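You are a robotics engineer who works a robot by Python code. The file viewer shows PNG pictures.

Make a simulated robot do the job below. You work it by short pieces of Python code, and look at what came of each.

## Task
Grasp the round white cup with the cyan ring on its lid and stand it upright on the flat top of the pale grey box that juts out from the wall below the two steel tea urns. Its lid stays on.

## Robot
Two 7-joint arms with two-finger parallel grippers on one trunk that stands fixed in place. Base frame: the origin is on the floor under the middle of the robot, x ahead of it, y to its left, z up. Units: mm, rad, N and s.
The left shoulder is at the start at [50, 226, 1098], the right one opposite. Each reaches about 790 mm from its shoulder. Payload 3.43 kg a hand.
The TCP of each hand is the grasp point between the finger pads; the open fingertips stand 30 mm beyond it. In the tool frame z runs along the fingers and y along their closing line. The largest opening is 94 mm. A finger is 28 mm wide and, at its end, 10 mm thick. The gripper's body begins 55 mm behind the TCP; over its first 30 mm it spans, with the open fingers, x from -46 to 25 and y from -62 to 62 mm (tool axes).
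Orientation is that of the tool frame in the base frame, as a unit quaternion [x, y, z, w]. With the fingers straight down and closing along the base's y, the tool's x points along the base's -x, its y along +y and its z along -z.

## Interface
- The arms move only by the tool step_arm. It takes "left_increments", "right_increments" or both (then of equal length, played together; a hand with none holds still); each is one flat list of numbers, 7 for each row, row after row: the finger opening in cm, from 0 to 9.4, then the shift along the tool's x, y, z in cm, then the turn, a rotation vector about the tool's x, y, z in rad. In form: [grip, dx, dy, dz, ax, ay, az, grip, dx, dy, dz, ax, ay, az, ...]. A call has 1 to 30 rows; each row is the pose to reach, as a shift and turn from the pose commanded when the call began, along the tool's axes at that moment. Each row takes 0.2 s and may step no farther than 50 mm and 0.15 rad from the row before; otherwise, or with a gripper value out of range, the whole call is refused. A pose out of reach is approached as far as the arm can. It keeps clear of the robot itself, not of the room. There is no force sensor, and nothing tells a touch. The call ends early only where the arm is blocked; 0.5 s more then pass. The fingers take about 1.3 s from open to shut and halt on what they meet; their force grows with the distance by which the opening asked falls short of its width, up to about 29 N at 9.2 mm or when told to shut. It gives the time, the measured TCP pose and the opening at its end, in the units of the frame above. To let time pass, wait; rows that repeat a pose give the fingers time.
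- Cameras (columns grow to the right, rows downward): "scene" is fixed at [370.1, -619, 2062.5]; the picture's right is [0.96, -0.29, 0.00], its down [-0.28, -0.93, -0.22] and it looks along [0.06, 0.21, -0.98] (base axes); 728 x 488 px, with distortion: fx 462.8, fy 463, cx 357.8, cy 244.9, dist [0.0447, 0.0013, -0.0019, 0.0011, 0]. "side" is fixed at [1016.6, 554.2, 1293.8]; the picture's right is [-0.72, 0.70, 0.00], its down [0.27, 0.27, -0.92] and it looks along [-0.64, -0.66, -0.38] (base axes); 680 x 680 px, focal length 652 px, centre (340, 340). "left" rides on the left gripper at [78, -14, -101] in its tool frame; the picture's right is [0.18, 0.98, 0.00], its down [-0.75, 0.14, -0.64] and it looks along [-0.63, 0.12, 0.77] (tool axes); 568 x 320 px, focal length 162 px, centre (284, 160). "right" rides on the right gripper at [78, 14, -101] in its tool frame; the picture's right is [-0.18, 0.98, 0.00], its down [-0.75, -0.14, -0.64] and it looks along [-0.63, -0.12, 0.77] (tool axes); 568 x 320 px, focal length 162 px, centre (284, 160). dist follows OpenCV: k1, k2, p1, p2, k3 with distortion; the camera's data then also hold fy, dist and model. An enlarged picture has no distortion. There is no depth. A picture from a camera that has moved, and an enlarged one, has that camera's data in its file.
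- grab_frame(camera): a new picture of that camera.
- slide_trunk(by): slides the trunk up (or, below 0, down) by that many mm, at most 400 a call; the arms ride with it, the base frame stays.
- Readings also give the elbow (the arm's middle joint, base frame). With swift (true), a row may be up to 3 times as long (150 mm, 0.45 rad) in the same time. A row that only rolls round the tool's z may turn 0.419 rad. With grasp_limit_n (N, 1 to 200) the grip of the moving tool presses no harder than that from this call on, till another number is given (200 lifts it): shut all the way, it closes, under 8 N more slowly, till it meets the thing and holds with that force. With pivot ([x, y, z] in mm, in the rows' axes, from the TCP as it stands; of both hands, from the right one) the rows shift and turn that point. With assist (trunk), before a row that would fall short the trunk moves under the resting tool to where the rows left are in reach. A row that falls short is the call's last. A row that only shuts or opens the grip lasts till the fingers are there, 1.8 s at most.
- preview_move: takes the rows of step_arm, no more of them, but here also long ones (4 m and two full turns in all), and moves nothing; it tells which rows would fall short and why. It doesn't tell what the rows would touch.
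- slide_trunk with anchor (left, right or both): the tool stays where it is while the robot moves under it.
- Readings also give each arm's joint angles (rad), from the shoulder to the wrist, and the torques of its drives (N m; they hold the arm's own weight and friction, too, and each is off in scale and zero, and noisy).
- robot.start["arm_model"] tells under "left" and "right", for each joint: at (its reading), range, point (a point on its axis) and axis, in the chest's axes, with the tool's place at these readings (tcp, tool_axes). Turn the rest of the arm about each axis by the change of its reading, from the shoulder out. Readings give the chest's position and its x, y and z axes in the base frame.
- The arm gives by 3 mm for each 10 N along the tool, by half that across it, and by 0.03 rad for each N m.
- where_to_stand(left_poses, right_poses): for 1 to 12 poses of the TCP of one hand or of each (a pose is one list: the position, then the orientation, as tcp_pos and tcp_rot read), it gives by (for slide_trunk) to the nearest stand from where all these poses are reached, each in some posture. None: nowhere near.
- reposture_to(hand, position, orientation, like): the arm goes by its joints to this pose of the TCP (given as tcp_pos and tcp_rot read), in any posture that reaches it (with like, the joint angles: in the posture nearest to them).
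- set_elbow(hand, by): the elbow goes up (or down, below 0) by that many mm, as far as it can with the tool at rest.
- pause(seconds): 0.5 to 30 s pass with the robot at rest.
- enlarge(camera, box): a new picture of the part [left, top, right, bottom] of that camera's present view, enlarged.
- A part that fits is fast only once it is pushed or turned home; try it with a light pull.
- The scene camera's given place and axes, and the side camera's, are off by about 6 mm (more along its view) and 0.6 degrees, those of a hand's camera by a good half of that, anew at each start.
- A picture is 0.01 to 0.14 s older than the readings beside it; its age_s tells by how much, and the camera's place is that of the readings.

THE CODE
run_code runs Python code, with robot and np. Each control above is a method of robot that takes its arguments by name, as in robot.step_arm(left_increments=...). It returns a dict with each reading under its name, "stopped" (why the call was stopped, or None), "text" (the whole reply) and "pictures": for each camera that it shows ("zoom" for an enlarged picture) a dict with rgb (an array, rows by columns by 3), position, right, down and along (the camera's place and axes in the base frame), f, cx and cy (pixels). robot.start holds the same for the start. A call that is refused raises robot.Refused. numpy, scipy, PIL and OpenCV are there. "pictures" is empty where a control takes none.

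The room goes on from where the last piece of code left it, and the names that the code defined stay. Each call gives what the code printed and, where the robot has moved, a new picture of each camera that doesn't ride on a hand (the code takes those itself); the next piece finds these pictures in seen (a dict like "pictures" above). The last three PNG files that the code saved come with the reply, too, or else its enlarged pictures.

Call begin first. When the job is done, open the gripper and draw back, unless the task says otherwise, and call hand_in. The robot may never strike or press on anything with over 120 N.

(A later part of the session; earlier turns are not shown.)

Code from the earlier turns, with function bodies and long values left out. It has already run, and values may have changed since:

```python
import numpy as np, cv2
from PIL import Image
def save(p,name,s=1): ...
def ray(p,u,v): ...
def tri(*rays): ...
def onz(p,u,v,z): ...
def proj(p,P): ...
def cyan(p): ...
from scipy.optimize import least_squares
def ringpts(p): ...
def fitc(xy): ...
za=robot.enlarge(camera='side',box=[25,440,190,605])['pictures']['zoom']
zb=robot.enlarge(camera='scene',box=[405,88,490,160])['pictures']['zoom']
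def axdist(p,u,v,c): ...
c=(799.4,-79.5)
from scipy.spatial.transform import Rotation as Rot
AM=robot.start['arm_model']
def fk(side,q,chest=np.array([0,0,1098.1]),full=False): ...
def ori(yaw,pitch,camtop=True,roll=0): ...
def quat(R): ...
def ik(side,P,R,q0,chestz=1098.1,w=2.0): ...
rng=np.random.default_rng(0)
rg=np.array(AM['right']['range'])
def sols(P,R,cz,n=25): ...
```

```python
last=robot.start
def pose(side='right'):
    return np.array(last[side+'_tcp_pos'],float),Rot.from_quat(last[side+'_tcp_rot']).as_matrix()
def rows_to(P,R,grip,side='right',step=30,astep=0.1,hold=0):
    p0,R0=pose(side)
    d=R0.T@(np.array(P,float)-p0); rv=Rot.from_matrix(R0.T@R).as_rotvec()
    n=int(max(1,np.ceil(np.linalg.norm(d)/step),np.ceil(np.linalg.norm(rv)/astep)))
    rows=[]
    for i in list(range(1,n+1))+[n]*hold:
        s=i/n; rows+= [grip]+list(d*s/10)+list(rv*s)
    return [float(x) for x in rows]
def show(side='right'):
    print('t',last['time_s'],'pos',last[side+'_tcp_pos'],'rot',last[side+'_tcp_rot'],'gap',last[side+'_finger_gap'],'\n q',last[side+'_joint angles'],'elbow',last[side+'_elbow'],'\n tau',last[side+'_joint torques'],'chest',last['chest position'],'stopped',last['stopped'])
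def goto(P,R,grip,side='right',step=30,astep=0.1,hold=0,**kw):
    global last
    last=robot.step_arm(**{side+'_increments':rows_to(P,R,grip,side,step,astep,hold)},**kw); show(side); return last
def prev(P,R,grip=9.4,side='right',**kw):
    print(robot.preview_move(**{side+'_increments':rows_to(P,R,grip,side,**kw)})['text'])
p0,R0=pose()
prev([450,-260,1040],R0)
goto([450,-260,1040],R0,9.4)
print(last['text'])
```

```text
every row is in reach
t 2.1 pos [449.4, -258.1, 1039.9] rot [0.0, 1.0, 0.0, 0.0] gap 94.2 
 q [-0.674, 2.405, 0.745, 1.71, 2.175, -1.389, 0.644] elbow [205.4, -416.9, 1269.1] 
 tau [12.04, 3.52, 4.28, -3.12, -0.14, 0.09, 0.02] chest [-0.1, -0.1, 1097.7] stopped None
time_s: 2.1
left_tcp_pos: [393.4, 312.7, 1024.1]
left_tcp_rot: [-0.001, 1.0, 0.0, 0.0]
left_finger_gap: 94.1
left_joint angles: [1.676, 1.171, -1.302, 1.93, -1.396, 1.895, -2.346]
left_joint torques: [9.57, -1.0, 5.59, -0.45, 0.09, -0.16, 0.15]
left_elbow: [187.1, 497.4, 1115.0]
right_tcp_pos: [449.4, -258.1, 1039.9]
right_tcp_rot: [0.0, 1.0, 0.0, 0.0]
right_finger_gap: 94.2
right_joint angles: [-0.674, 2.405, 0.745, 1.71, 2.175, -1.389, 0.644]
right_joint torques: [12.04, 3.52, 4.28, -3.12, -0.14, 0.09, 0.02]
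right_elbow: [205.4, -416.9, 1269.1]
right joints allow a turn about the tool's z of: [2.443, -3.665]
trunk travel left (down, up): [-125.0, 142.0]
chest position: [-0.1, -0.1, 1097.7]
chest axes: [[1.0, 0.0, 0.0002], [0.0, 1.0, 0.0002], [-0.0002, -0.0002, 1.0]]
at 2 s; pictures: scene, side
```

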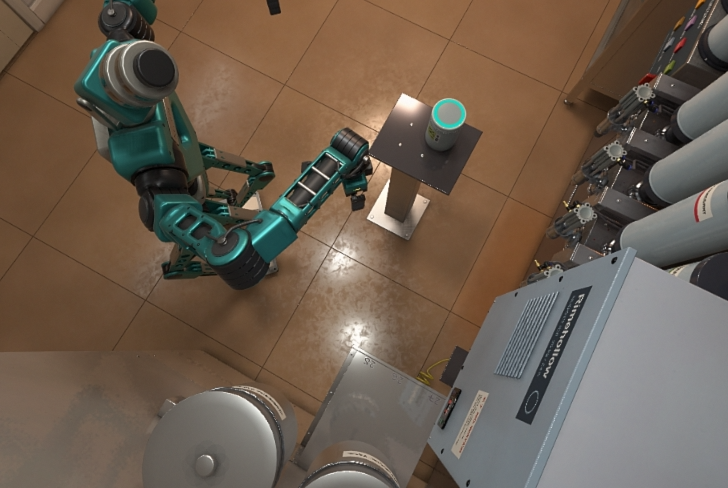

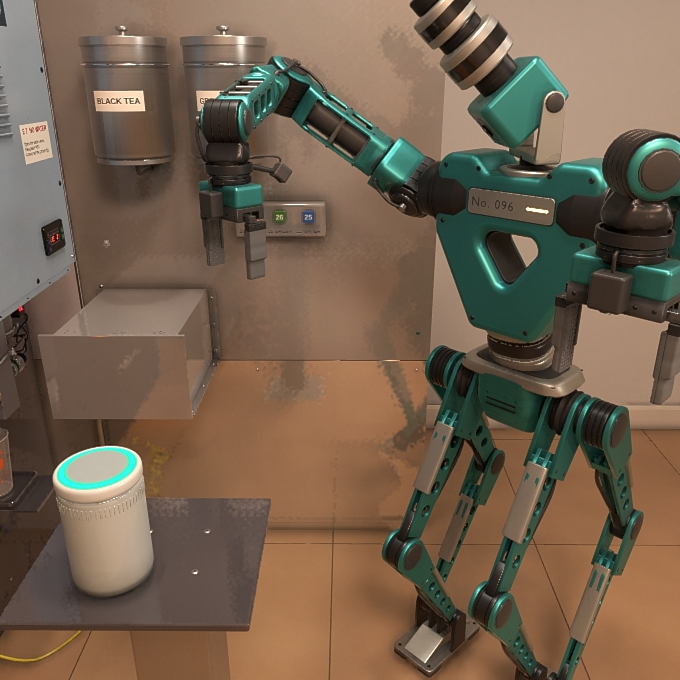

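```python
r1=robot.grab_frame(camera='right')['pictures']['right']
zr1=robot.enlarge(camera='right',box=[280,100,420,240])['pictures']['zoom']
save(r1,'r.png',2)
qc=np.array(last['right_joint angles'])
Pt=np.array([620,-170,1040.]);Rt=ori(10,20)
for q0 in ([0.6,0.9,-1.0,1.7,0.5,-0.8,-2],[0.5,0.5,-0.6,1.7,0,-1,-2.3],[0.3,1.2,-0.6,1.7,2.5,-1,1.0],[-0.3,2,0.2,1.7,2.2,-1,-2.5],[0.3,1.2,-0.6,1.7,-2,1,0.0],[0.3,1.2,-0.6,1.7,2,1,1.0]):
    q,e=ik('right',Pt,Rt,np.array(q0),1098,w=1)
    print('->',q.round(2),round(e,2))
    for s in np.linspace(0,1,7):
        P,T,pts=fk('right',qc+(q-qc)*s,full=True)
        print('    ',P.round(0),T[:,2].round(2),'elb',pts[3].round(0))
```

```text
-> [ 1.12  0.73 -0.96  1.84  0.44 -1.04 -2.28] 0.0
     [ 450. -258. 1040.] [-0. -0. -1.] elb [ 208. -420. 1272.]
     [ 454. -408. 1058.] [ 0.24 -0.11 -0.96] elb [ 128. -479. 1248.]
     [ 439. -503. 1028.] [ 0.38 -0.17 -0.91] elb [  76. -517. 1183.]
     [ 453. -521.  971.] [ 0.49 -0.17 -0.85] elb [  70. -529. 1099.]
     [ 512. -462.  935.] [ 0.63 -0.11 -0.77] elb [ 112. -515. 1028.]
     [ 584. -337.  957.] [ 0.79 -0.01 -0.61] elb [ 187. -476.  992.]
     [ 620. -170. 1040.] [ 0.93  0.16 -0.34] elb [ 269. -416. 1006.]
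-> [ 0.87  0.52 -0.58  1.84  0.36 -1.16 -2.58] 0.0
     [ 450. -258. 1040.] [-0. -0. -1.] elb [ 208. -420. 1272.]
     [ 455. -403. 1055.] [ 0.24 -0.08 -0.97] elb [ 130. -484. 1237.]
     [ 442. -496. 1023.] [ 0.39 -0.13 -0.91] elb [  80. -522. 1162.]
     [ 455. -515.  964.] [ 0.5  -0.13 -0.85] elb [  73. -528. 1069.]
     [ 510. -457.  924.] [ 0.64 -0.07 -0.77] elb [ 113. -502.  986.]
     [ 582. -335.  946.] [ 0.79  0.02 -0.61] elb [ 186. -446.  938.]
     [ 620. -170. 1040.] [ 0.93  0.16 -0.34] elb [ 267. -367.  938.]
-> [ 2.17  0.66 -2.55  1.77  2.84  0.52  2.51] 68.65
     [ 450. -258. 1040.] [-0. -0. -1.] elb [ 208. -420. 1272.]
     [ 455. -386. 1058.] [ 0.34  0.25 -0.91] elb [ 101. -484. 1251.]
     [ 464. -440. 1022.] [ 0.64  0.43 -0.64] elb [  49. -521. 1170.]
     [ 514. -393.  974.] [ 0.78  0.52 -0.36] elb [  78. -529. 1087.]
     [ 572. -275.  960.] [ 0.79  0.57 -0.22] elb [ 161. -507. 1060.]
     [ 603. -176.  972.] [ 0.8   0.55 -0.24] elb [ 241. -462. 1113.]
     [ 632. -188. 1021.] [ 0.92  0.33 -0.22] elb [ 263. -403. 1223.]
-> [-1.12  2.4   1.01  1.84  0.44 -0.74 -1.48] 0.02
     [ 450. -258. 1040.] [-0. -0. -1.] elb [ 208. -420. 1272.]
     [ 492. -271. 1023.] [ 0.21 -0.12 -0.97] elb [ 220. -420. 1260.]
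     [ 533. -273. 1017.] [ 0.42 -0.19 -0.89] elb [ 231. -419. 1248.]
     [ 570. -263. 1018.] [ 0.61 -0.19 -0.77] elb [ 241. -419. 1234.]
     [ 598. -241. 1025.] [ 0.77 -0.12 -0.63] elb [ 250. -419. 1220.]
     [ 615. -209. 1033.] [ 0.88  0.   -0.48] elb [ 259. -419. 1206.]
     [ 620. -170. 1040.] [ 0.93  0.16 -0.34] elb [ 266. -419. 1191.]
-> [ 0.87  0.51 -0.57  1.84 -2.78  1.16  0.55] 0.01
     [ 450. -258. 1040.] [-0. -0. -1.] elb [ 208. -420. 1272.]
     [ 544. -440. 1116.] [ 0.71 -0.27 -0.64] elb [ 130. -484. 1237.]
     [ 550. -523. 1184.] [ 0.96 -0.27 -0.06] elb [  80. -522. 1162.]
     [ 544. -476. 1169.] [0.97 0.08 0.22] elb [  73. -528. 1068.]
     [ 556. -354. 1087.] [0.88 0.47 0.09] elb [ 113. -501.  985.]
     [ 585. -239. 1012.] [ 0.81  0.53 -0.26] elb [ 186. -445.  937.]
     [ 620. -170. 1040.] [ 0.93  0.16 -0.34] elb [ 267. -366.  937.]
-> [ 2.17  0.66 -2.55  1.77  2.84  0.52  2.51] 68.65
     [ 450. -258. 1040.] [-0. -0. -1.] elb [ 208. -420. 1272.]
     [ 455. -386. 1058.] [ 0.34  0.25 -0.91] elb [ 101. -484. 1251.]
     [ 464. -440. 1022.] [ 0.64  0.43 -0.64] elb [  49. -521. 1170.]
     [ 514. -393.  974.] [ 0.78  0.52 -0.36] elb [  78. -529. 1087.]
     [ 572. -275.  960.] [ 0.79  0.57 -0.22] elb [ 161. -507. 1060.]
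     [ 603. -176.  972.] [ 0.8   0.55 -0.24] elb [ 241. -462. 1113.]
     [ 632. -188. 1021.] [ 0.92  0.33 -0.22] elb [ 263. -403. 1223.]
at 2 s; pictures: r.png
```

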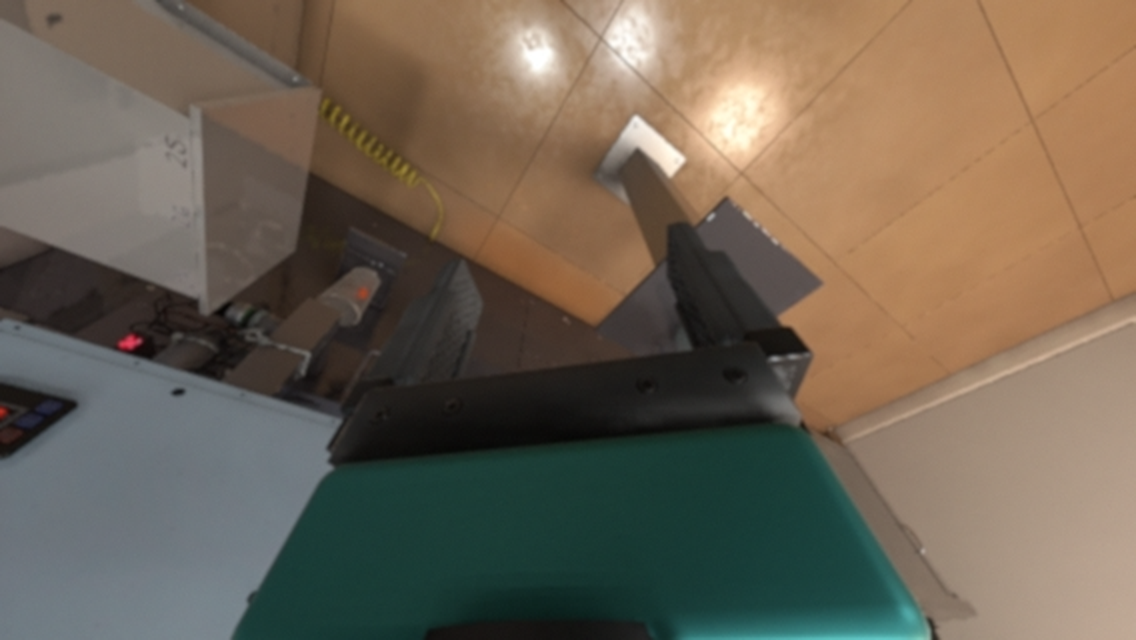

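```python
last=robot.slide_trunk(by=-120);show()
print(last['text'])
ch=np.array(last['chest position'])
qc=np.array(last['right_joint angles'])
Pt=np.array([590,-190,960.]);Rt=ori(10,20)
qt,e=ik('right',Pt,Rt,np.array([1.12,0.73,-0.96,1.84,0.44,-1.04,-2.28]),ch[2],w=1)
print(qt.round(2),e)
for s in np.linspace(0,1,9):
    P,T,pts=fk('right',qc+(qt-qc)*s,ch,full=True)
    print('    ',P.round(0),T[:,2].round(2),'elb',pts[3].round(0),'wrist',pts[5].round(0))
```

```text
t 4.1 pos [448.7, -258.9, 920.3] rot [0.0, 1.0, 0.001, 0.001] gap 94.2 
 q [-0.672, 2.4, 0.747, 1.71, 2.175, -1.391, 0.644] elbow [206.2, -421.6, 1150.2] 
 tau [10.97, 4.33, 4.24, -3.1, -0.28, 0.09, 0.1] chest [-0.4, -0.3, 976.8] stopped None
time_s: 4.1
left_tcp_pos: [392.4, 312.5, 904.9]
left_tcp_rot: [-0.001, 1.0, -0.001, 0.0]
left_finger_gap: 94.1
left_joint angles: [1.682, 1.169, -1.307, 1.929, -1.395, 1.895, -2.346]
left_joint torques: [9.02, -0.44, 5.24, -0.1, -0.01, -0.22, 0.15]
left_elbow: [186.7, 500.6, 996.4]
right_tcp_pos: [448.7, -258.9, 920.3]
right_tcp_rot: [0.0, 1.0, 0.001, 0.001]
right_finger_gap: 94.2
right_joint angles: [-0.672, 2.4, 0.747, 1.71, 2.175, -1.391, 0.644]
right_joint torques: [10.97, 4.33, 4.24, -3.1, -0.28, 0.09, 0.1]
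right_elbow: [206.2, -421.6, 1150.2]
trunk travel left (down, up): [-5.0, 262.0]
chest position: [-0.4, -0.3, 976.8]
chest axes: [[1.0, 0.0, 0.0001], [0.0, 1.0, 0.0], [-0.0001, 0.0, 1.0]]
[ 1.17  0.82 -0.91  1.96  0.56 -1.13 -2.3 ] 0.0012116019543367766
     [ 449. -259.  919.] [ 0.  0. -1.] elb [ 206. -421. 1150.] wrist [ 449. -260. 1109.]
     [ 452. -367.  940.] [ 0.18 -0.08 -0.98] elb [ 145. -465. 1139.] wrist [ 417. -352. 1126.]
     [ 440. -449.  936.] [ 0.31 -0.14 -0.94] elb [  96. -499. 1104.] wrist [ 381. -423. 1115.]
     [ 433. -495.  911.] [ 0.41 -0.16 -0.9 ] elb [  68. -521. 1051.] wrist [ 356. -465. 1082.]
     [ 446. -501.  877.] [ 0.5  -0.15 -0.86] elb [  66. -530.  992.] wrist [ 352. -474. 1040.]
     [ 482. -468.  855.] [ 0.6  -0.11 -0.79] elb [  91. -525.  939.] wrist [ 368. -448. 1005.]
     [ 530. -400.  859.] [ 0.72 -0.05 -0.69] elb [ 137. -508.  902.] wrist [ 393. -391.  990.]
     [ 573. -304.  896.] [ 0.84  0.04 -0.54] elb [ 196. -478.  890.] wrist [ 413. -312.  999.]
     [ 590. -190.  960.] [ 0.93  0.16 -0.34] elb [ 255. -438.  904.] wrist [ 414. -221. 1025.]
at 4 s; pictures: scene, side
```

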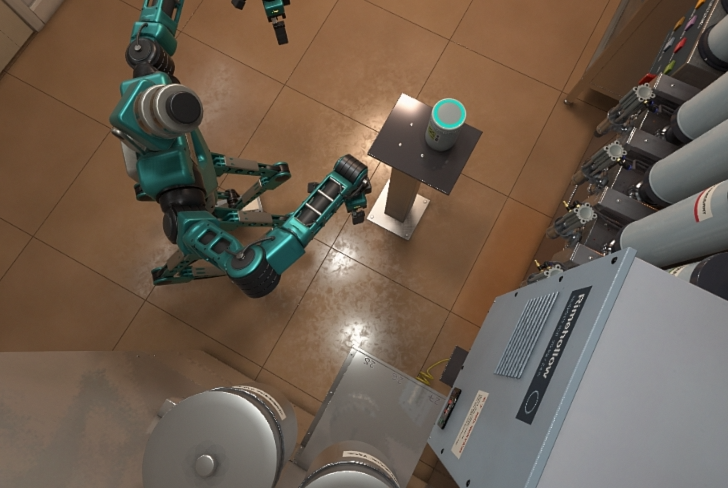

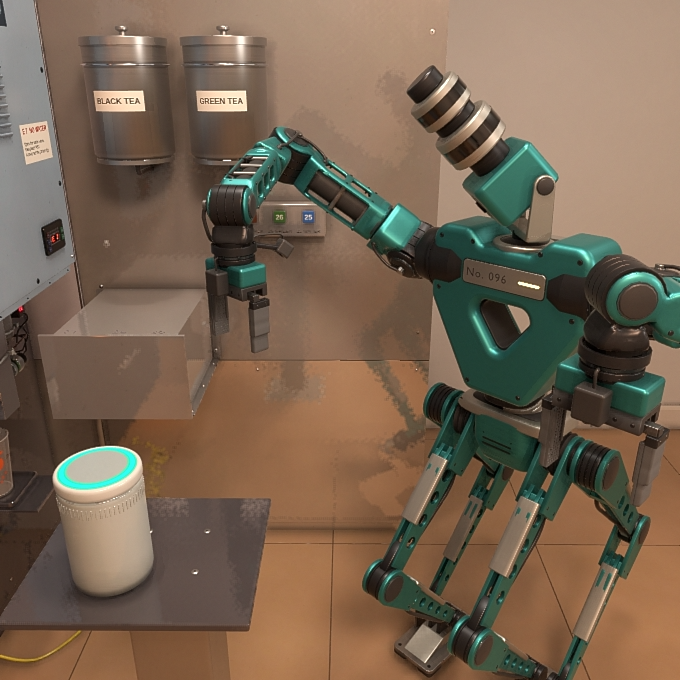

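```python
for s in (0.25,0.5,0.75,1.0):
    q=qc+(qt-qc)*s
    P,T=fk('right',q,ch)
    try:
        last=robot.reposture_to(hand='right',position=P.tolist(),orientation=quat(T),like=q.tolist());print(q.round(2));show()
    except robot.Refused as e:
        print('refused',e);break
    if np.abs(np.array(last['right_joint angles'])-q).max()>0.5 or last['stopped']: break
r2=robot.grab_frame(camera='right')['pictures']['right'];save(r2,'r.png',2)
```

```text
[-0.21  2.01  0.33  1.77  1.77 -1.33 -0.09]
t 5.6 pos [439.8, -449.2, 935.9] rot [-0.215, 0.961, -0.102, 0.139] gap 94.2 
 q [-0.216, 1.993, 0.346, 1.773, 1.761, -1.335, -0.089] elbow [94.8, -497.1, 1102.6] 
 tau [7.46, 11.09, 5.28, -2.83, -0.44, 0.2, 0.1] chest [-0.2, 0.6, 978.5] stopped None
[ 0.25  1.61 -0.08  1.83  1.37 -1.26 -0.83]
t 7.2 pos [445.7, -502.3, 876.5] rot [-0.51, 0.816, -0.203, 0.179] gap 94.2 
 q [0.278, 1.642, -0.138, 1.84, 1.382, -1.222, -0.822] elbow [66.3, -526.3, 1003.4] 
 tau [6.43, 12.92, 5.91, -1.22, -0.5, 0.46, 0.08] chest [0.0, -0.7, 978.5] stopped None
[ 0.71  1.22 -0.49  1.89  0.97 -1.2  -1.56]
t 8.8 pos [530.5, -399.4, 858.4] rot [0.793, -0.468, 0.348, -0.177] gap 94.2 
 q [0.716, 1.218, -0.492, 1.892, 0.969, -1.199, -1.567] elbow [137.6, -507.4, 903.9] 
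 tau [9.21, 8.16, 5.68, 0.35, -0.58, 0.98, 0.09] chest [0.3, -0.8, 976.0] stopped None
[ 1.17  0.82 -0.91  1.96  0.56 -1.13 -2.3 ]
t 10.5 pos [588.8, -189.0, 960.0] rot [0.815, 0.072, 0.572, -0.048] gap 94.2 
 q [1.176, 0.833, -0.918, 1.96, 0.557, -1.121, -2.29] elbow [254.2, -439.6, 908.5] 
 tau [12.5, 2.1, 5.54, 0.38, -0.92, 1.01, 0.07] chest [0.4, -0.6, 978.9] stopped None
at 10 s; pictures: scene, side, r.png
```

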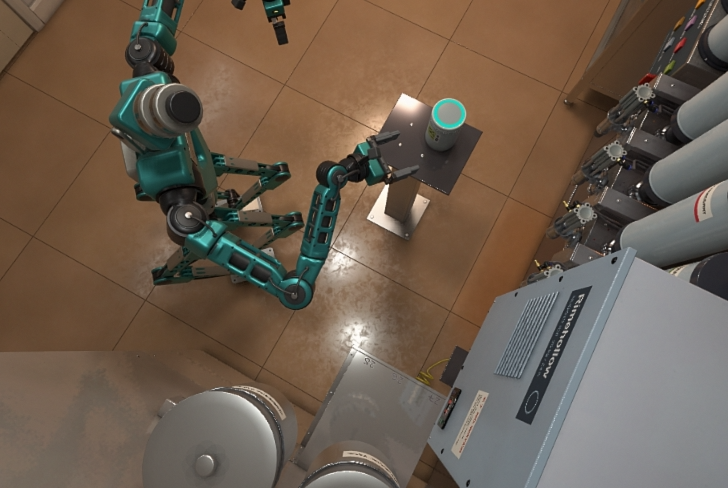

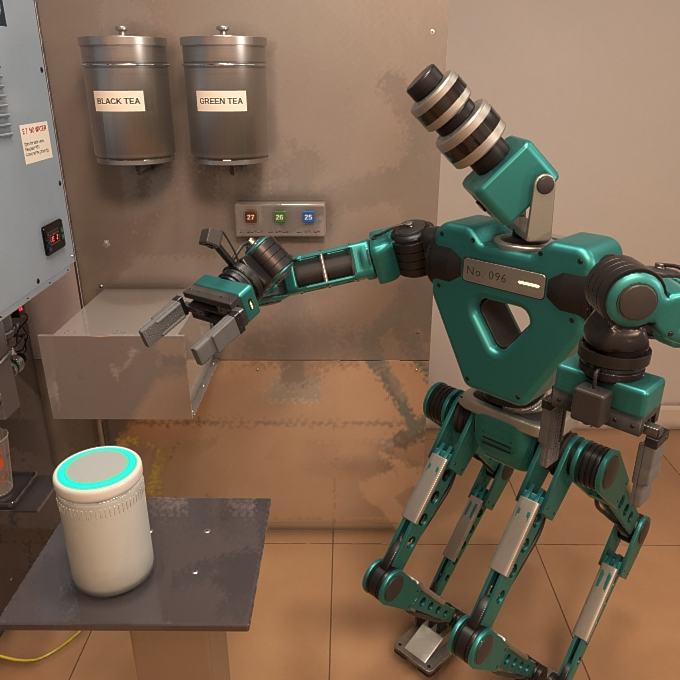

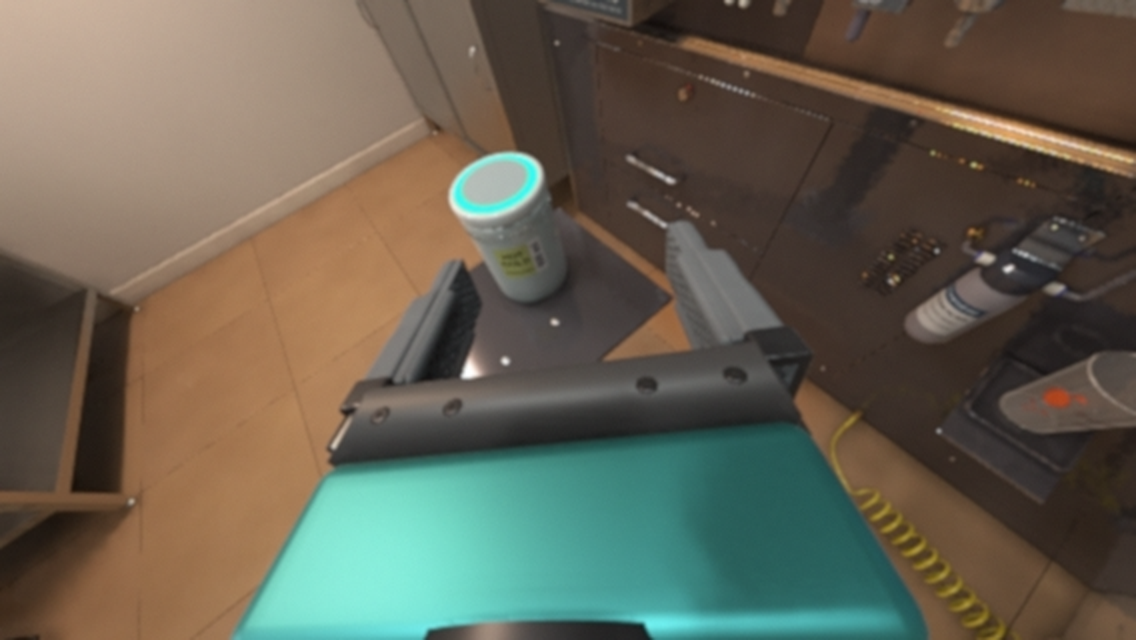

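```python
views=[]
def look(C=(775,-92,815),rad=105,name=None):
    f=robot.grab_frame(camera='right')['pictures']['right']
    c=proj(f,C); dep=(np.array(C)-f['position'])@f['along']
    h=min(160,rad*f['f']/dep*1.15)
    t=max(0,min(320-2*h,c[1]-h))
    box=[int(max(0,c[0]-h)),int(t),int(min(568,c[0]+h)),int(t+2*h)]
    z=robot.enlarge(camera='right',box=box)['pictures']['zoom']
    views.append(dict(full=f,zoom=z,pose=pose()))
    if name: save(z,name,2)
    return z
look()
for P,R in [([630,-260,930],ori(40,15)),([670,-110,970],ori(10,25)),([620,-10,930],ori(-15,15)),([630,-118,830],ori(10,12))]:
    prev(P,R)
    goto(P,R,9.4)
    if last['stopped']: break
    look()
m=np.vstack([np.hstack([np.asarray(v['zoom']['rgb']) for v in views[i:i+2]]) for i in (0,2)])
Image.fromarray(m.astype(np.uint8)).save('m.png')
save(views[-1]['zoom'],'v.png',2)
```

```text
every row is in reach
t 14.3 pos [630.5, -261.4, 930.1] rot [0.745, 0.275, 0.57, -0.211] gap 94.2 
 q [2.0, 0.995, -2.196, 1.489, 0.11, 0.305, -1.501] elbow [216.6, -471.5, 1042.0] 
 tau [14.01, -3.43, 5.83, -2.13, 0.26, -0.24, 0.01] chest [0.2, 0.6, 977.9] stopped None
every row is in reach
t 15.9 pos [671.3, -109.6, 969.4] rot [0.841, 0.071, 0.535, -0.046] gap 94.2 
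 q [2.321, 0.253, -2.525, 1.496, 0.939, -0.429, -1.405] elbow [276.5, -290.3, 1169.1] 
 tau [15.48, 0.15, 3.56, -4.59, -0.79, -0.09, 0.06] chest [0.3, 0.4, 977.9] stopped None
every row is in reach
t 17.2 pos [618.4, -8.9, 931.2] rot [0.785, -0.107, 0.605, 0.079] gap 94.2 
 q [2.037, -0.026, -2.173, 1.454, 0.784, -1.344, -1.124] elbow [324.6, -200.2, 1102.9] 
 tau [15.1, 2.64, 3.85, -4.11, -1.16, -0.75, 0.09] chest [0.3, 0.6, 978.3] stopped None
every row is in reach
t 18.6 pos [633.0, -118.0, 828.5] rot [0.776, 0.069, 0.624, -0.056] gap 94.2 
 q [1.756, 0.543, -2.187, 1.716, -0.052, -0.902, -1.058] elbow [318.6, -368.7, 1015.4] 
 tau [15.62, -0.43, 5.0, -1.6, -1.07, -0.58, 0.03] chest [1.0, 0.2, 979.0] stopped None
at 19 s; pictures: scene, side, m.png, v.png
```

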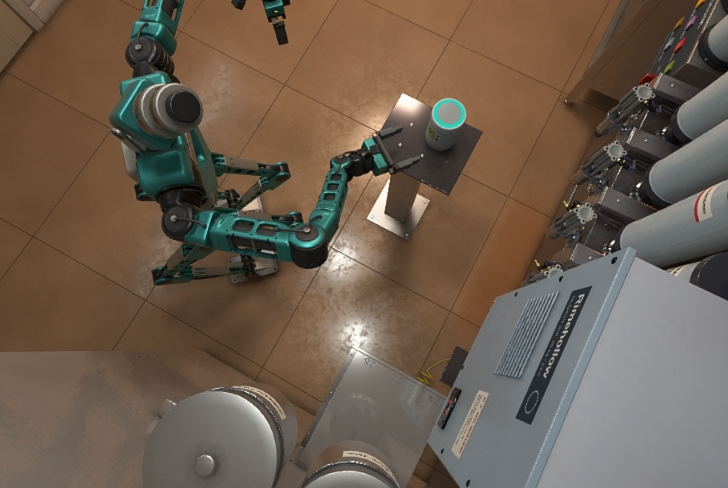

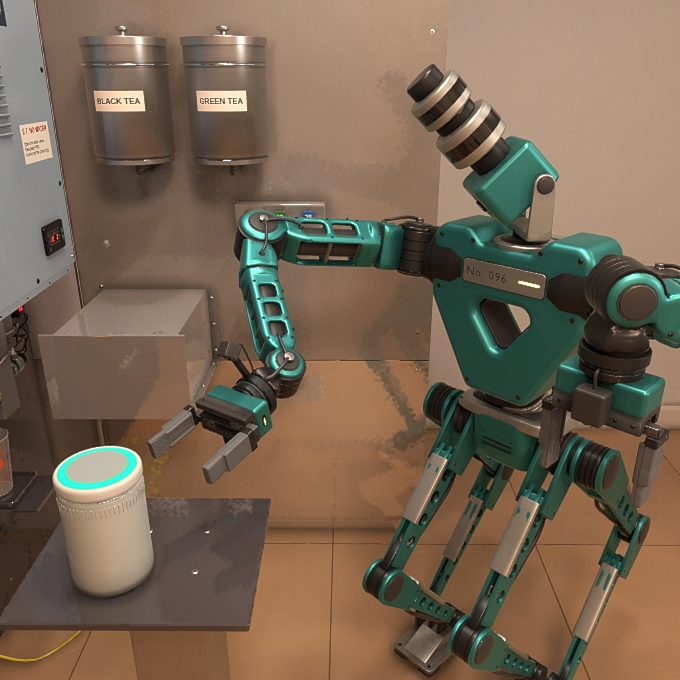

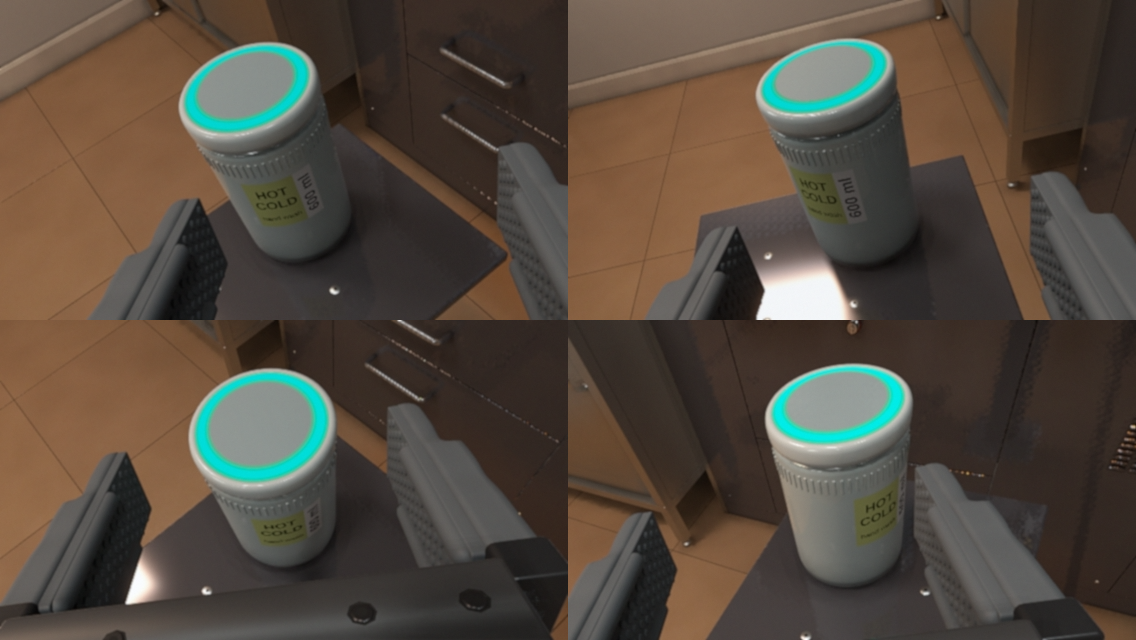

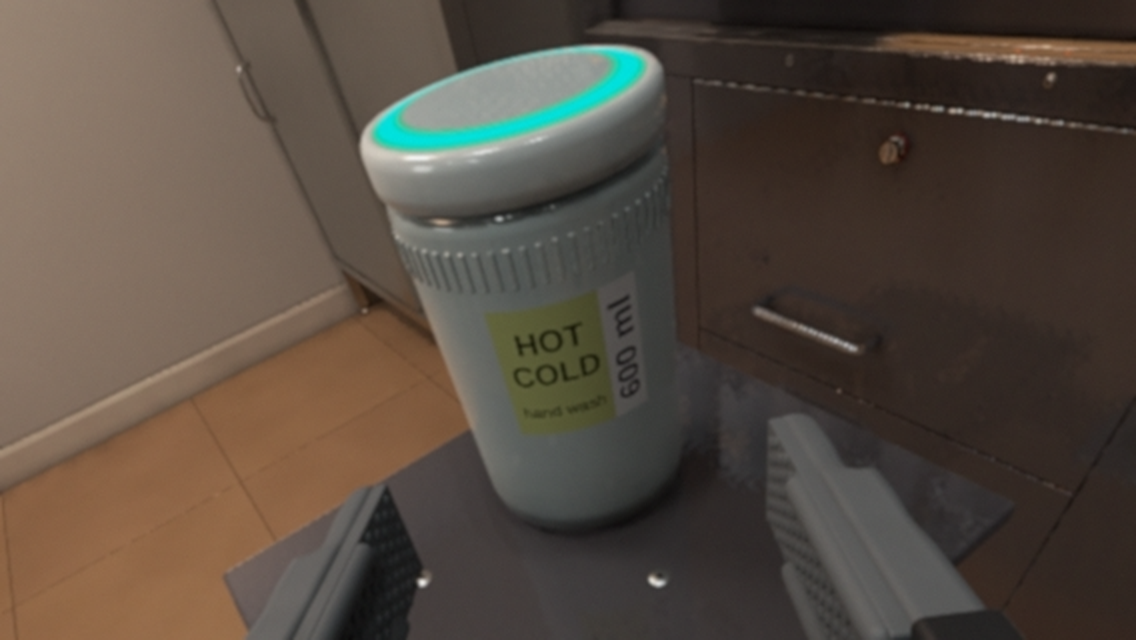

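```python
from skimage import measure
```

```text
Traceback (most recent call last):
  File "code15", line 1, in <module>
    from skimage import measure
ModuleNotFoundError: No module named 'skimage'
at 19 s; pictures: none, as the robot has not moved
```

```python
from scipy import ndimage as ndi
def ringmid(p):
    a=np.asarray(p['rgb']).astype(float)
    w=np.clip((a[...,1]+a[...,2])/2-a[...,0]-40,0,None)
    m=(w>50).astype(np.uint8)
    lab,n=ndi.label(m); k=np.argmax(ndi.sum(m,lab,range(1,n+1)))+1
    ys,xs=np.nonzero(lab==k)
    hull=cv2.convexHull(np.c_[xs,ys].astype(np.int32))
    (cx,cy),(A,B),ang=cv2.fitEllipse(hull.astype(np.float32)); ang=np.radians(ang)
    E=np.array([[np.cos(ang),-np.sin(ang)],[np.sin(ang),np.cos(ang)]])@np.diag([A/2,B/2])
    out=[]
    for t in np.linspace(0,2*np.pi,48,endpoint=False):
        s=np.linspace(0.6,1.2,120); d=E@[np.cos(t),np.sin(t)]
        ww=ndi.map_coordinates(w,[cy+s*d[1],cx+s*d[0]],order=1)
        if ww.max()<60: continue
        ww=np.clip(ww-0.4*ww.max(),0,None); sm=(ww*s).sum()/ww.sum()
        out.append([cx+sm*d[0]+.5,cy+sm*d[1]+.5])
    return np.array(out)
for v in views: v['ring']=ringmid(v['zoom'])
def corr(p,e):
    # e: shift (camera axes, mm) and turn (camera axes, rad)
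    B=np.c_[p['right'],p['down'],p['along']]
    B2=B@Rot.from_rotvec(e[3:6]).as_matrix()
    q={k:v for k,v in p.items()}
    q['position']=np.array(p['position'])+B@e[:3];q['right'],q['down'],q['along']=B2.T
    return q
def circ_res(p,pts,C,R):
    t=np.linspace(0,2*np.pi,721)
    W=np.c_[C[0]+R*np.cos(t),C[1]+R*np.sin(t),np.full(len(t),C[2])]-p['position']
    uv=np.c_[p['cx']+p['f']*(W@p['right'])/(W@p['along']),p['cy']+p['f']*(W@p['down'])/(W@p['along'])]
    i=np.argmin(((pts[:,None]-uv[None,:-1])**2).sum(2),1)
    tg=uv[i+1]-uv[i];tg/=np.linalg.norm(tg,axis=1)[:,None]
    d=pts-uv[i]
    return (d[:,0]*tg[:,1]-d[:,1]*tg[:,0])/p['f']
scr={'A':[(1,768-568,256),(2,207,591-320),(3,806-568,636-320),(4,423/2,579/2)],'C':[(0,334,291),(1,854-568,304),(3,925-568,592-320),(4,657/2,579/2)]}
def res(x):
    out=[]
    for v in views:
        out+=list(circ_res(corr(v['zoom'],x[4:10]),v['ring'],x[:3],x[3])/0.002/3)
    for j,k in enumerate(scr):
        for i,u,w in scr[k]:
            p=corr(views[i]['zoom'],x[4:10]); out+=list((proj(p,x[10+3*j:13+3*j])-[u+.5,w+.5])/p['f']/0.003)
    out+=list(x[4:7]/3)+list(x[7:10]/0.005)
    return np.array(out)
x0=np.r_[775,-92,876,38,np.zeros(6),708,-22,725,707,-130,725]
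s=least_squares(res,x0,x_scale=np.r_[np.ones(7),np.ones(3)*.003,np.ones(6)],diff_step=None)
X=s.x;print(X.round(4),np.sqrt(np.mean(s.fun**2)))
print(np.sqrt(np.diag(np.linalg.inv(s.jac.T@s.jac))).round(4))
print(s.fun[-22:].round(1))
E=X[4:10]
for v in views:
    p=corr(v['zoom'],E); print(fitc(np.array([onz(p,u,w,X[2])[:2] for u,w in v['ring']])))
for n,p in (('za',za),('zb',zb)):
    print(n,fitc(np.array([onz(p,u,w,X[2])[:2] for u,w in ringmid(p)])))
```

```text
[ 7.756872e+02 -8.528040e+01  8.793681e+02  3.748420e+01  3.167000e-01
  2.287700e+00 -3.916200e+00 -5.300000e-03  4.400000e-03 -4.200000e-03
  7.060535e+02 -1.818320e+01  7.299600e+02  7.058671e+02 -1.242637e+02
  7.293386e+02] 0.24668961180784857
[6.9370e-01 7.9770e-01 2.1171e+00 2.0120e-01 1.3206e+00 1.4469e+00
 2.2050e+00 2.4000e-03 2.3000e-03 3.0000e-03 1.1241e+00 1.2959e+00
 2.3668e+00 1.1036e+00 1.0718e+00 2.4315e+00]
[-0.2 -0.   0.6 -0.3 -0.   0.5 -0.2 -0.2  0.6 -0.7 -0.7  0.  -0.3  0.2
  0.2  0.2  0.1  0.8 -1.3 -1.1  0.9 -0.8]
(array([775.8, -84.8]), np.float64(37.58), np.float64(0.12))
(array([775.9, -85.4]), np.float64(37.39), np.float64(0.13))
(array([775.5, -85. ]), np.float64(37.65), np.float64(0.06))
(array([775.9, -85.8]), np.float64(37.35), np.float64(0.12))
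(array([775. , -85.6]), np.float64(36.98), np.float64(0.15))
za (array([775.7, -87.3]), np.float64(38.01), np.float64(0.11))
zb (array([798.5, -80.6]), np.float64(38.45), np.float64(0.06))
at 19 s; pictures: none, as the robot has not moved
```

```python
def unwrap(p,C,zs,rs):
    o=np.array(p['position']);w=np.array(C[:2])-o[:2];D=np.linalg.norm(w);h=w/D;l=np.array([h[1],-h[0]])
    Z,Rr=np.meshgrid(zs,rs,indexing='ij')
    sn=Rr/D; cs=np.sqrt(1-sn**2)
    XY=np.array(C[:2])+Rr[...,None]*(cs[...,None]*l-sn[...,None]*h)
    W=np.dstack([XY,Z])-o
    u=p['cx']+p['f']*(W@p['right'])/(W@p['along'])-.5;v=p['cy']+p['f']*(W@p['down'])/(W@p['along'])-.5
    a=np.asarray(p['rgb']).astype(float)
    return np.dstack([ndi.map_coordinates(a[...,k],[v,u],order=1) for k in range(3)])
def widths(p,C,zz=(755,770,785,800,815,830)):
    rs=np.arange(-60,60.01,0.1);o=[]
    for z in zz:
        im=unwrap(p,C,np.arange(z-4,z+4.1,.5),rs).mean(0)
        g=np.linalg.norm(ndi.gaussian_filter1d(im,3,axis=0,order=1),axis=1)
        L=(rs>-50)&(rs<-43);Rr=(rs>43)&(rs<50)
        a=rs[L][np.argmax(g[L])];b=rs[Rr][np.argmax(g[Rr])]
        o.append(f'{z}:{a:.1f}/{b:.1f}={b-a:.1f}')
    print('  '.join(o))
ims=[]
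for v in views:
    p=corr(v['zoom'],E);widths(p,X[:3])
    ims.append(unwrap(p,X[:3],np.arange(895,715,-1/3),np.arange(-60,60,1/3)))
widths(za,(775.7,-87.3)); ims.append(unwrap(za,(775.7,-87.3),np.arange(895,715,-1/3),np.arange(-60,60,1/3)))
m=np.vstack([np.hstack(ims[:3]),np.hstack(ims[3:])])
Image.fromarray(np.clip(m*1.3,0,255).astype(np.uint8)).save('m.png')
```

```text
755:-47.4/46.3=93.7  770:-47.5/46.4=93.9  785:-47.4/46.3=93.7  800:-47.3/46.3=93.6  815:-47.3/45.3=92.6  830:-47.3/46.5=93.8
755:-46.7/47.3=94.0  770:-46.7/45.7=92.4  785:-43.7/45.4=89.1  800:-43.1/46.3=89.4  815:-44.8/46.3=91.1  830:-44.9/46.3=91.2
755:-47.5/46.3=93.8  770:-47.4/46.4=93.8  785:-47.5/46.4=93.9  800:-47.3/46.4=93.7  815:-47.3/46.2=93.5  830:-47.5/46.6=94.1
755:-46.3/46.9=93.2  770:-46.3/46.8=93.1  785:-46.4/47.1=93.5  800:-46.4/47.0=93.4  815:-46.3/47.1=93.4  830:-46.2/46.9=93.1
755:-46.8/49.9=96.7  770:-46.7/46.9=93.6  785:-46.7/45.4=92.1  800:-46.7/46.7=93.4  815:-46.8/46.7=93.5  830:-46.7/46.6=93.3
755:-47.2/47.0=94.2  770:-47.2/47.0=94.2  785:-47.2/47.0=94.2  800:-46.1/47.0=93.1  815:-46.3/47.0=93.3  830:-47.0/47.0=94.0
at 19 s; pictures: m.png
```

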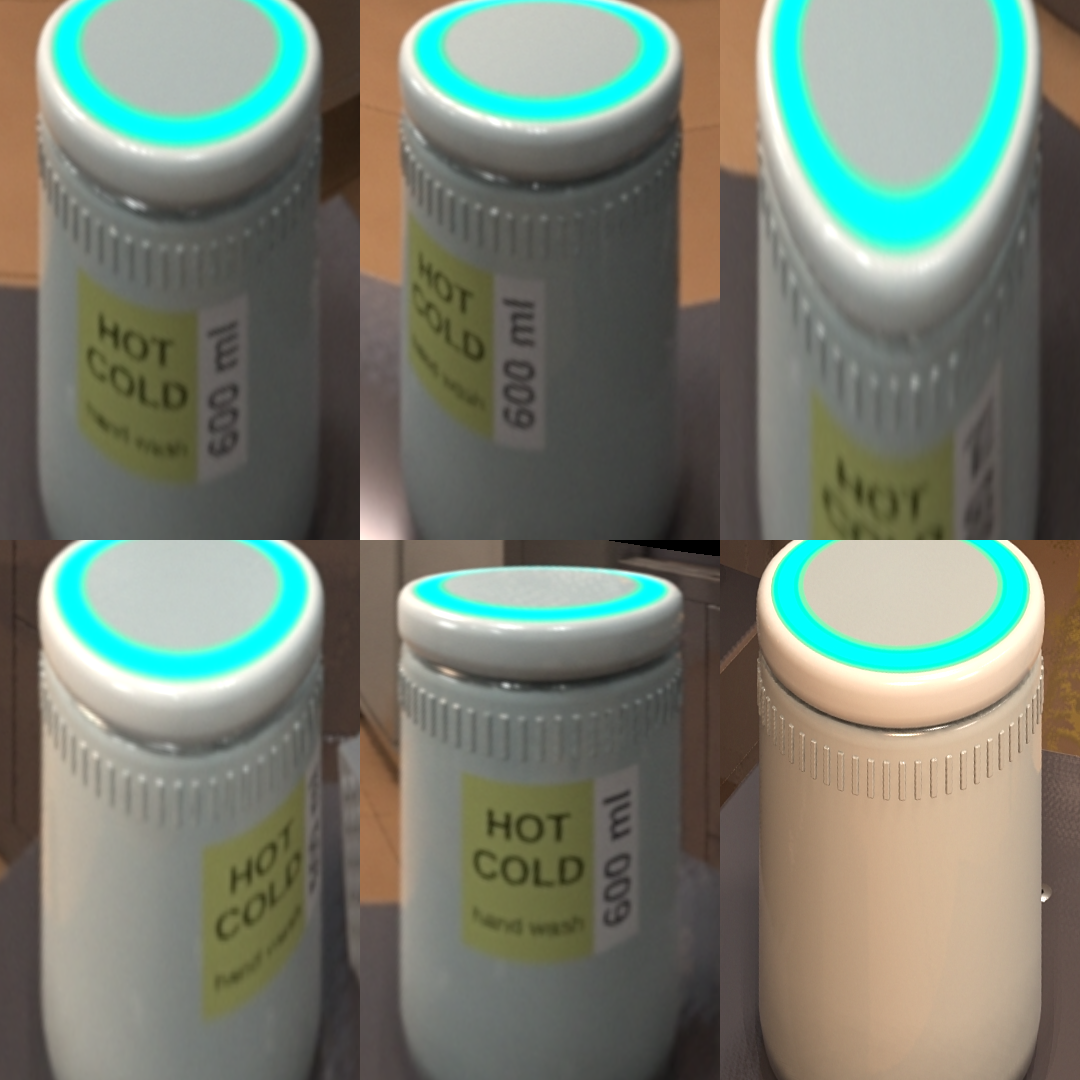

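```python
C=np.array([775.7,-85.3,796.])
Rg=ori(10,8); a=np.array([np.cos(np.radians(10)),np.sin(np.radians(10)),0]); lft=np.array([-a[1],a[0],0])
prev(C-8*a,Rg)
goto(C-95*a,Rg,9.4,step=12,hold=2)
z=look(C=(760,-88,800),rad=100)
p=corr(z,E);P0,R0=pose()
widths(p,X[:3])
im=cv2.resize(np.asarray(z['rgb']).astype(np.uint8),None,fx=2,fy=2,interpolation=cv2.INTER_CUBIC)
for sx in (-14,14):
    for sy in (-47.1,47.1):
        for sz in (30,0):
            uv=proj(p,P0+R0@[sx,sy,sz])*2; cv2.circle(im,(int(uv[0]),int(uv[1])),3,(255,0,0),-1)
Image.fromarray(im).save('v.png')
print('cup in tool',R0.T@(C-P0))
```

```text
every row is in reach
t 20.2 pos [681.6, -103.4, 795.0] rot [0.752, 0.066, 0.653, -0.055] gap 94.2 
 q [1.593, 0.41, -2.14, 1.414, -0.215, -0.841, -0.953] elbow [335.7, -331.0, 970.1] 
 tau [17.11, 0.29, 4.87, -1.67, -0.88, -0.97, 0.03] chest [1.0, -0.0, 979.0] stopped None
755:-46.4/46.7=93.1  770:-46.4/46.8=93.2  785:-46.4/46.6=93.0  800:-46.3/46.6=92.9  815:-46.4/46.6=93.0  830:-46.4/46.5=92.9
cup in tool [14.45972837 -1.71782058 94.71739728]
at 20 s; pictures: scene, side, v.png
```

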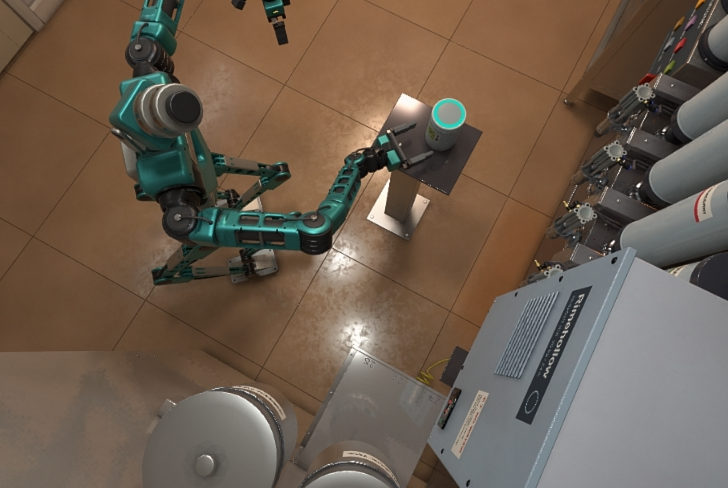

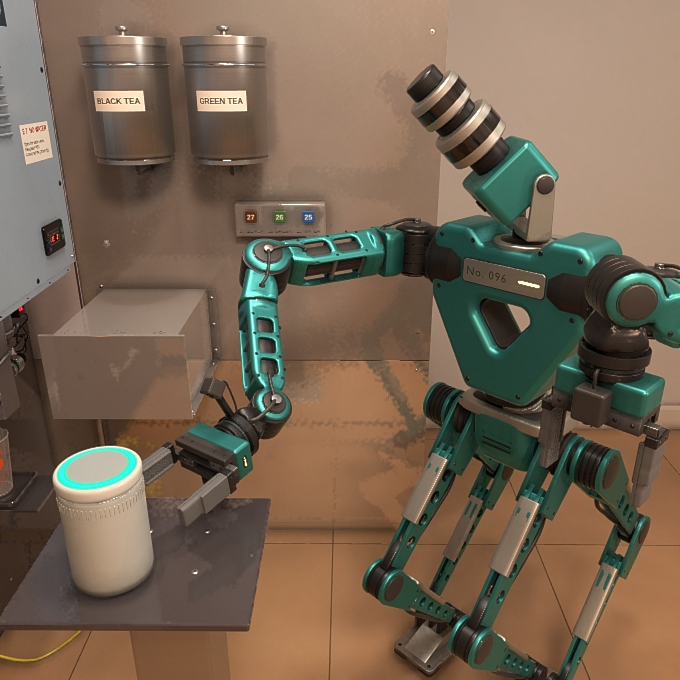

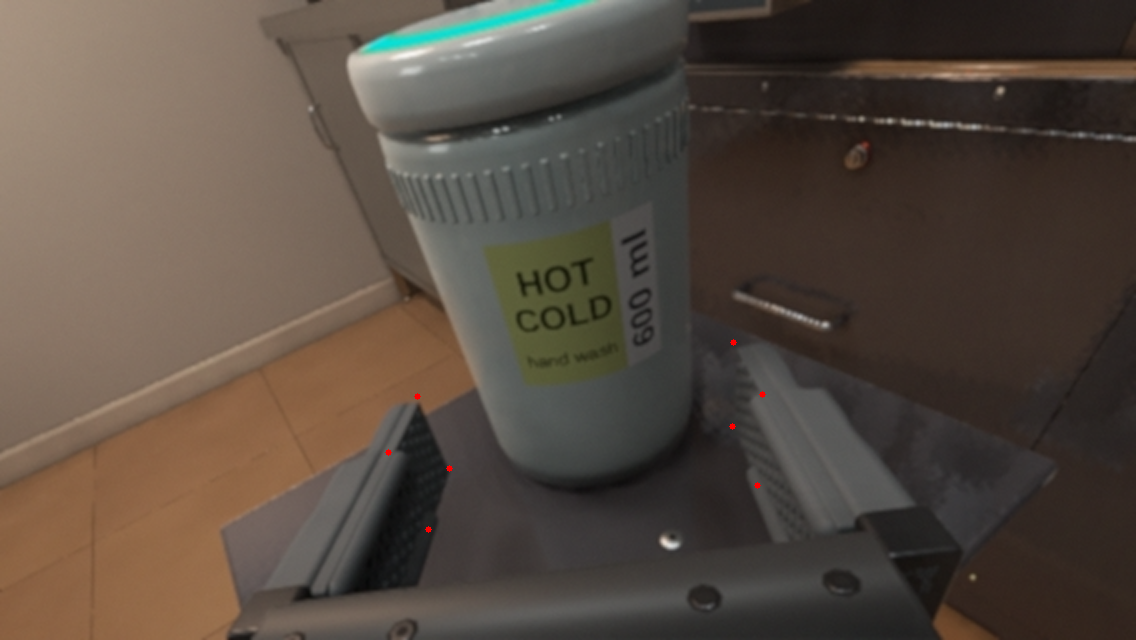

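```python
fl=robot.enlarge(camera='right',box=[205,125,260,180])['pictures']['zoom']
fr=robot.enlarge(camera='right',box=[315,105,370,160])['pictures']['zoom']
o=[]
for f in (fl,fr):
    p=corr(f,E)
    im=np.asarray(f['rgb']).astype(float)[:,124:444]
    im=(255*np.clip(im/140,0,1)**0.7).astype(np.uint8)
    im=cv2.resize(im,None,fx=2.5,fy=2.5,interpolation=cv2.INTER_CUBIC)
    for sx in (-14,14):
        for sy in (-47.1,47.1):
            for sz in (30,0):
                uv=(proj(p,P0+R0@[sx,sy,sz])-[124,0])*2.5; cv2.circle(im,(int(uv[0]),int(uv[1])),3,(255,0,0),-1)
    o.append(im);print(f['f'],f['cx'],f['cy'])
Image.fromarray(np.hstack(o)).save('v.png')
zs=robot.enlarge(camera='side',box=[110,400,280,570])['pictures']['zoom'];save(zs,'zs.png',1.5)
```

```text
940.9 583.6 203.6
940.9 -56.4 320.0
at 20 s; pictures: v.png, zs.png
```

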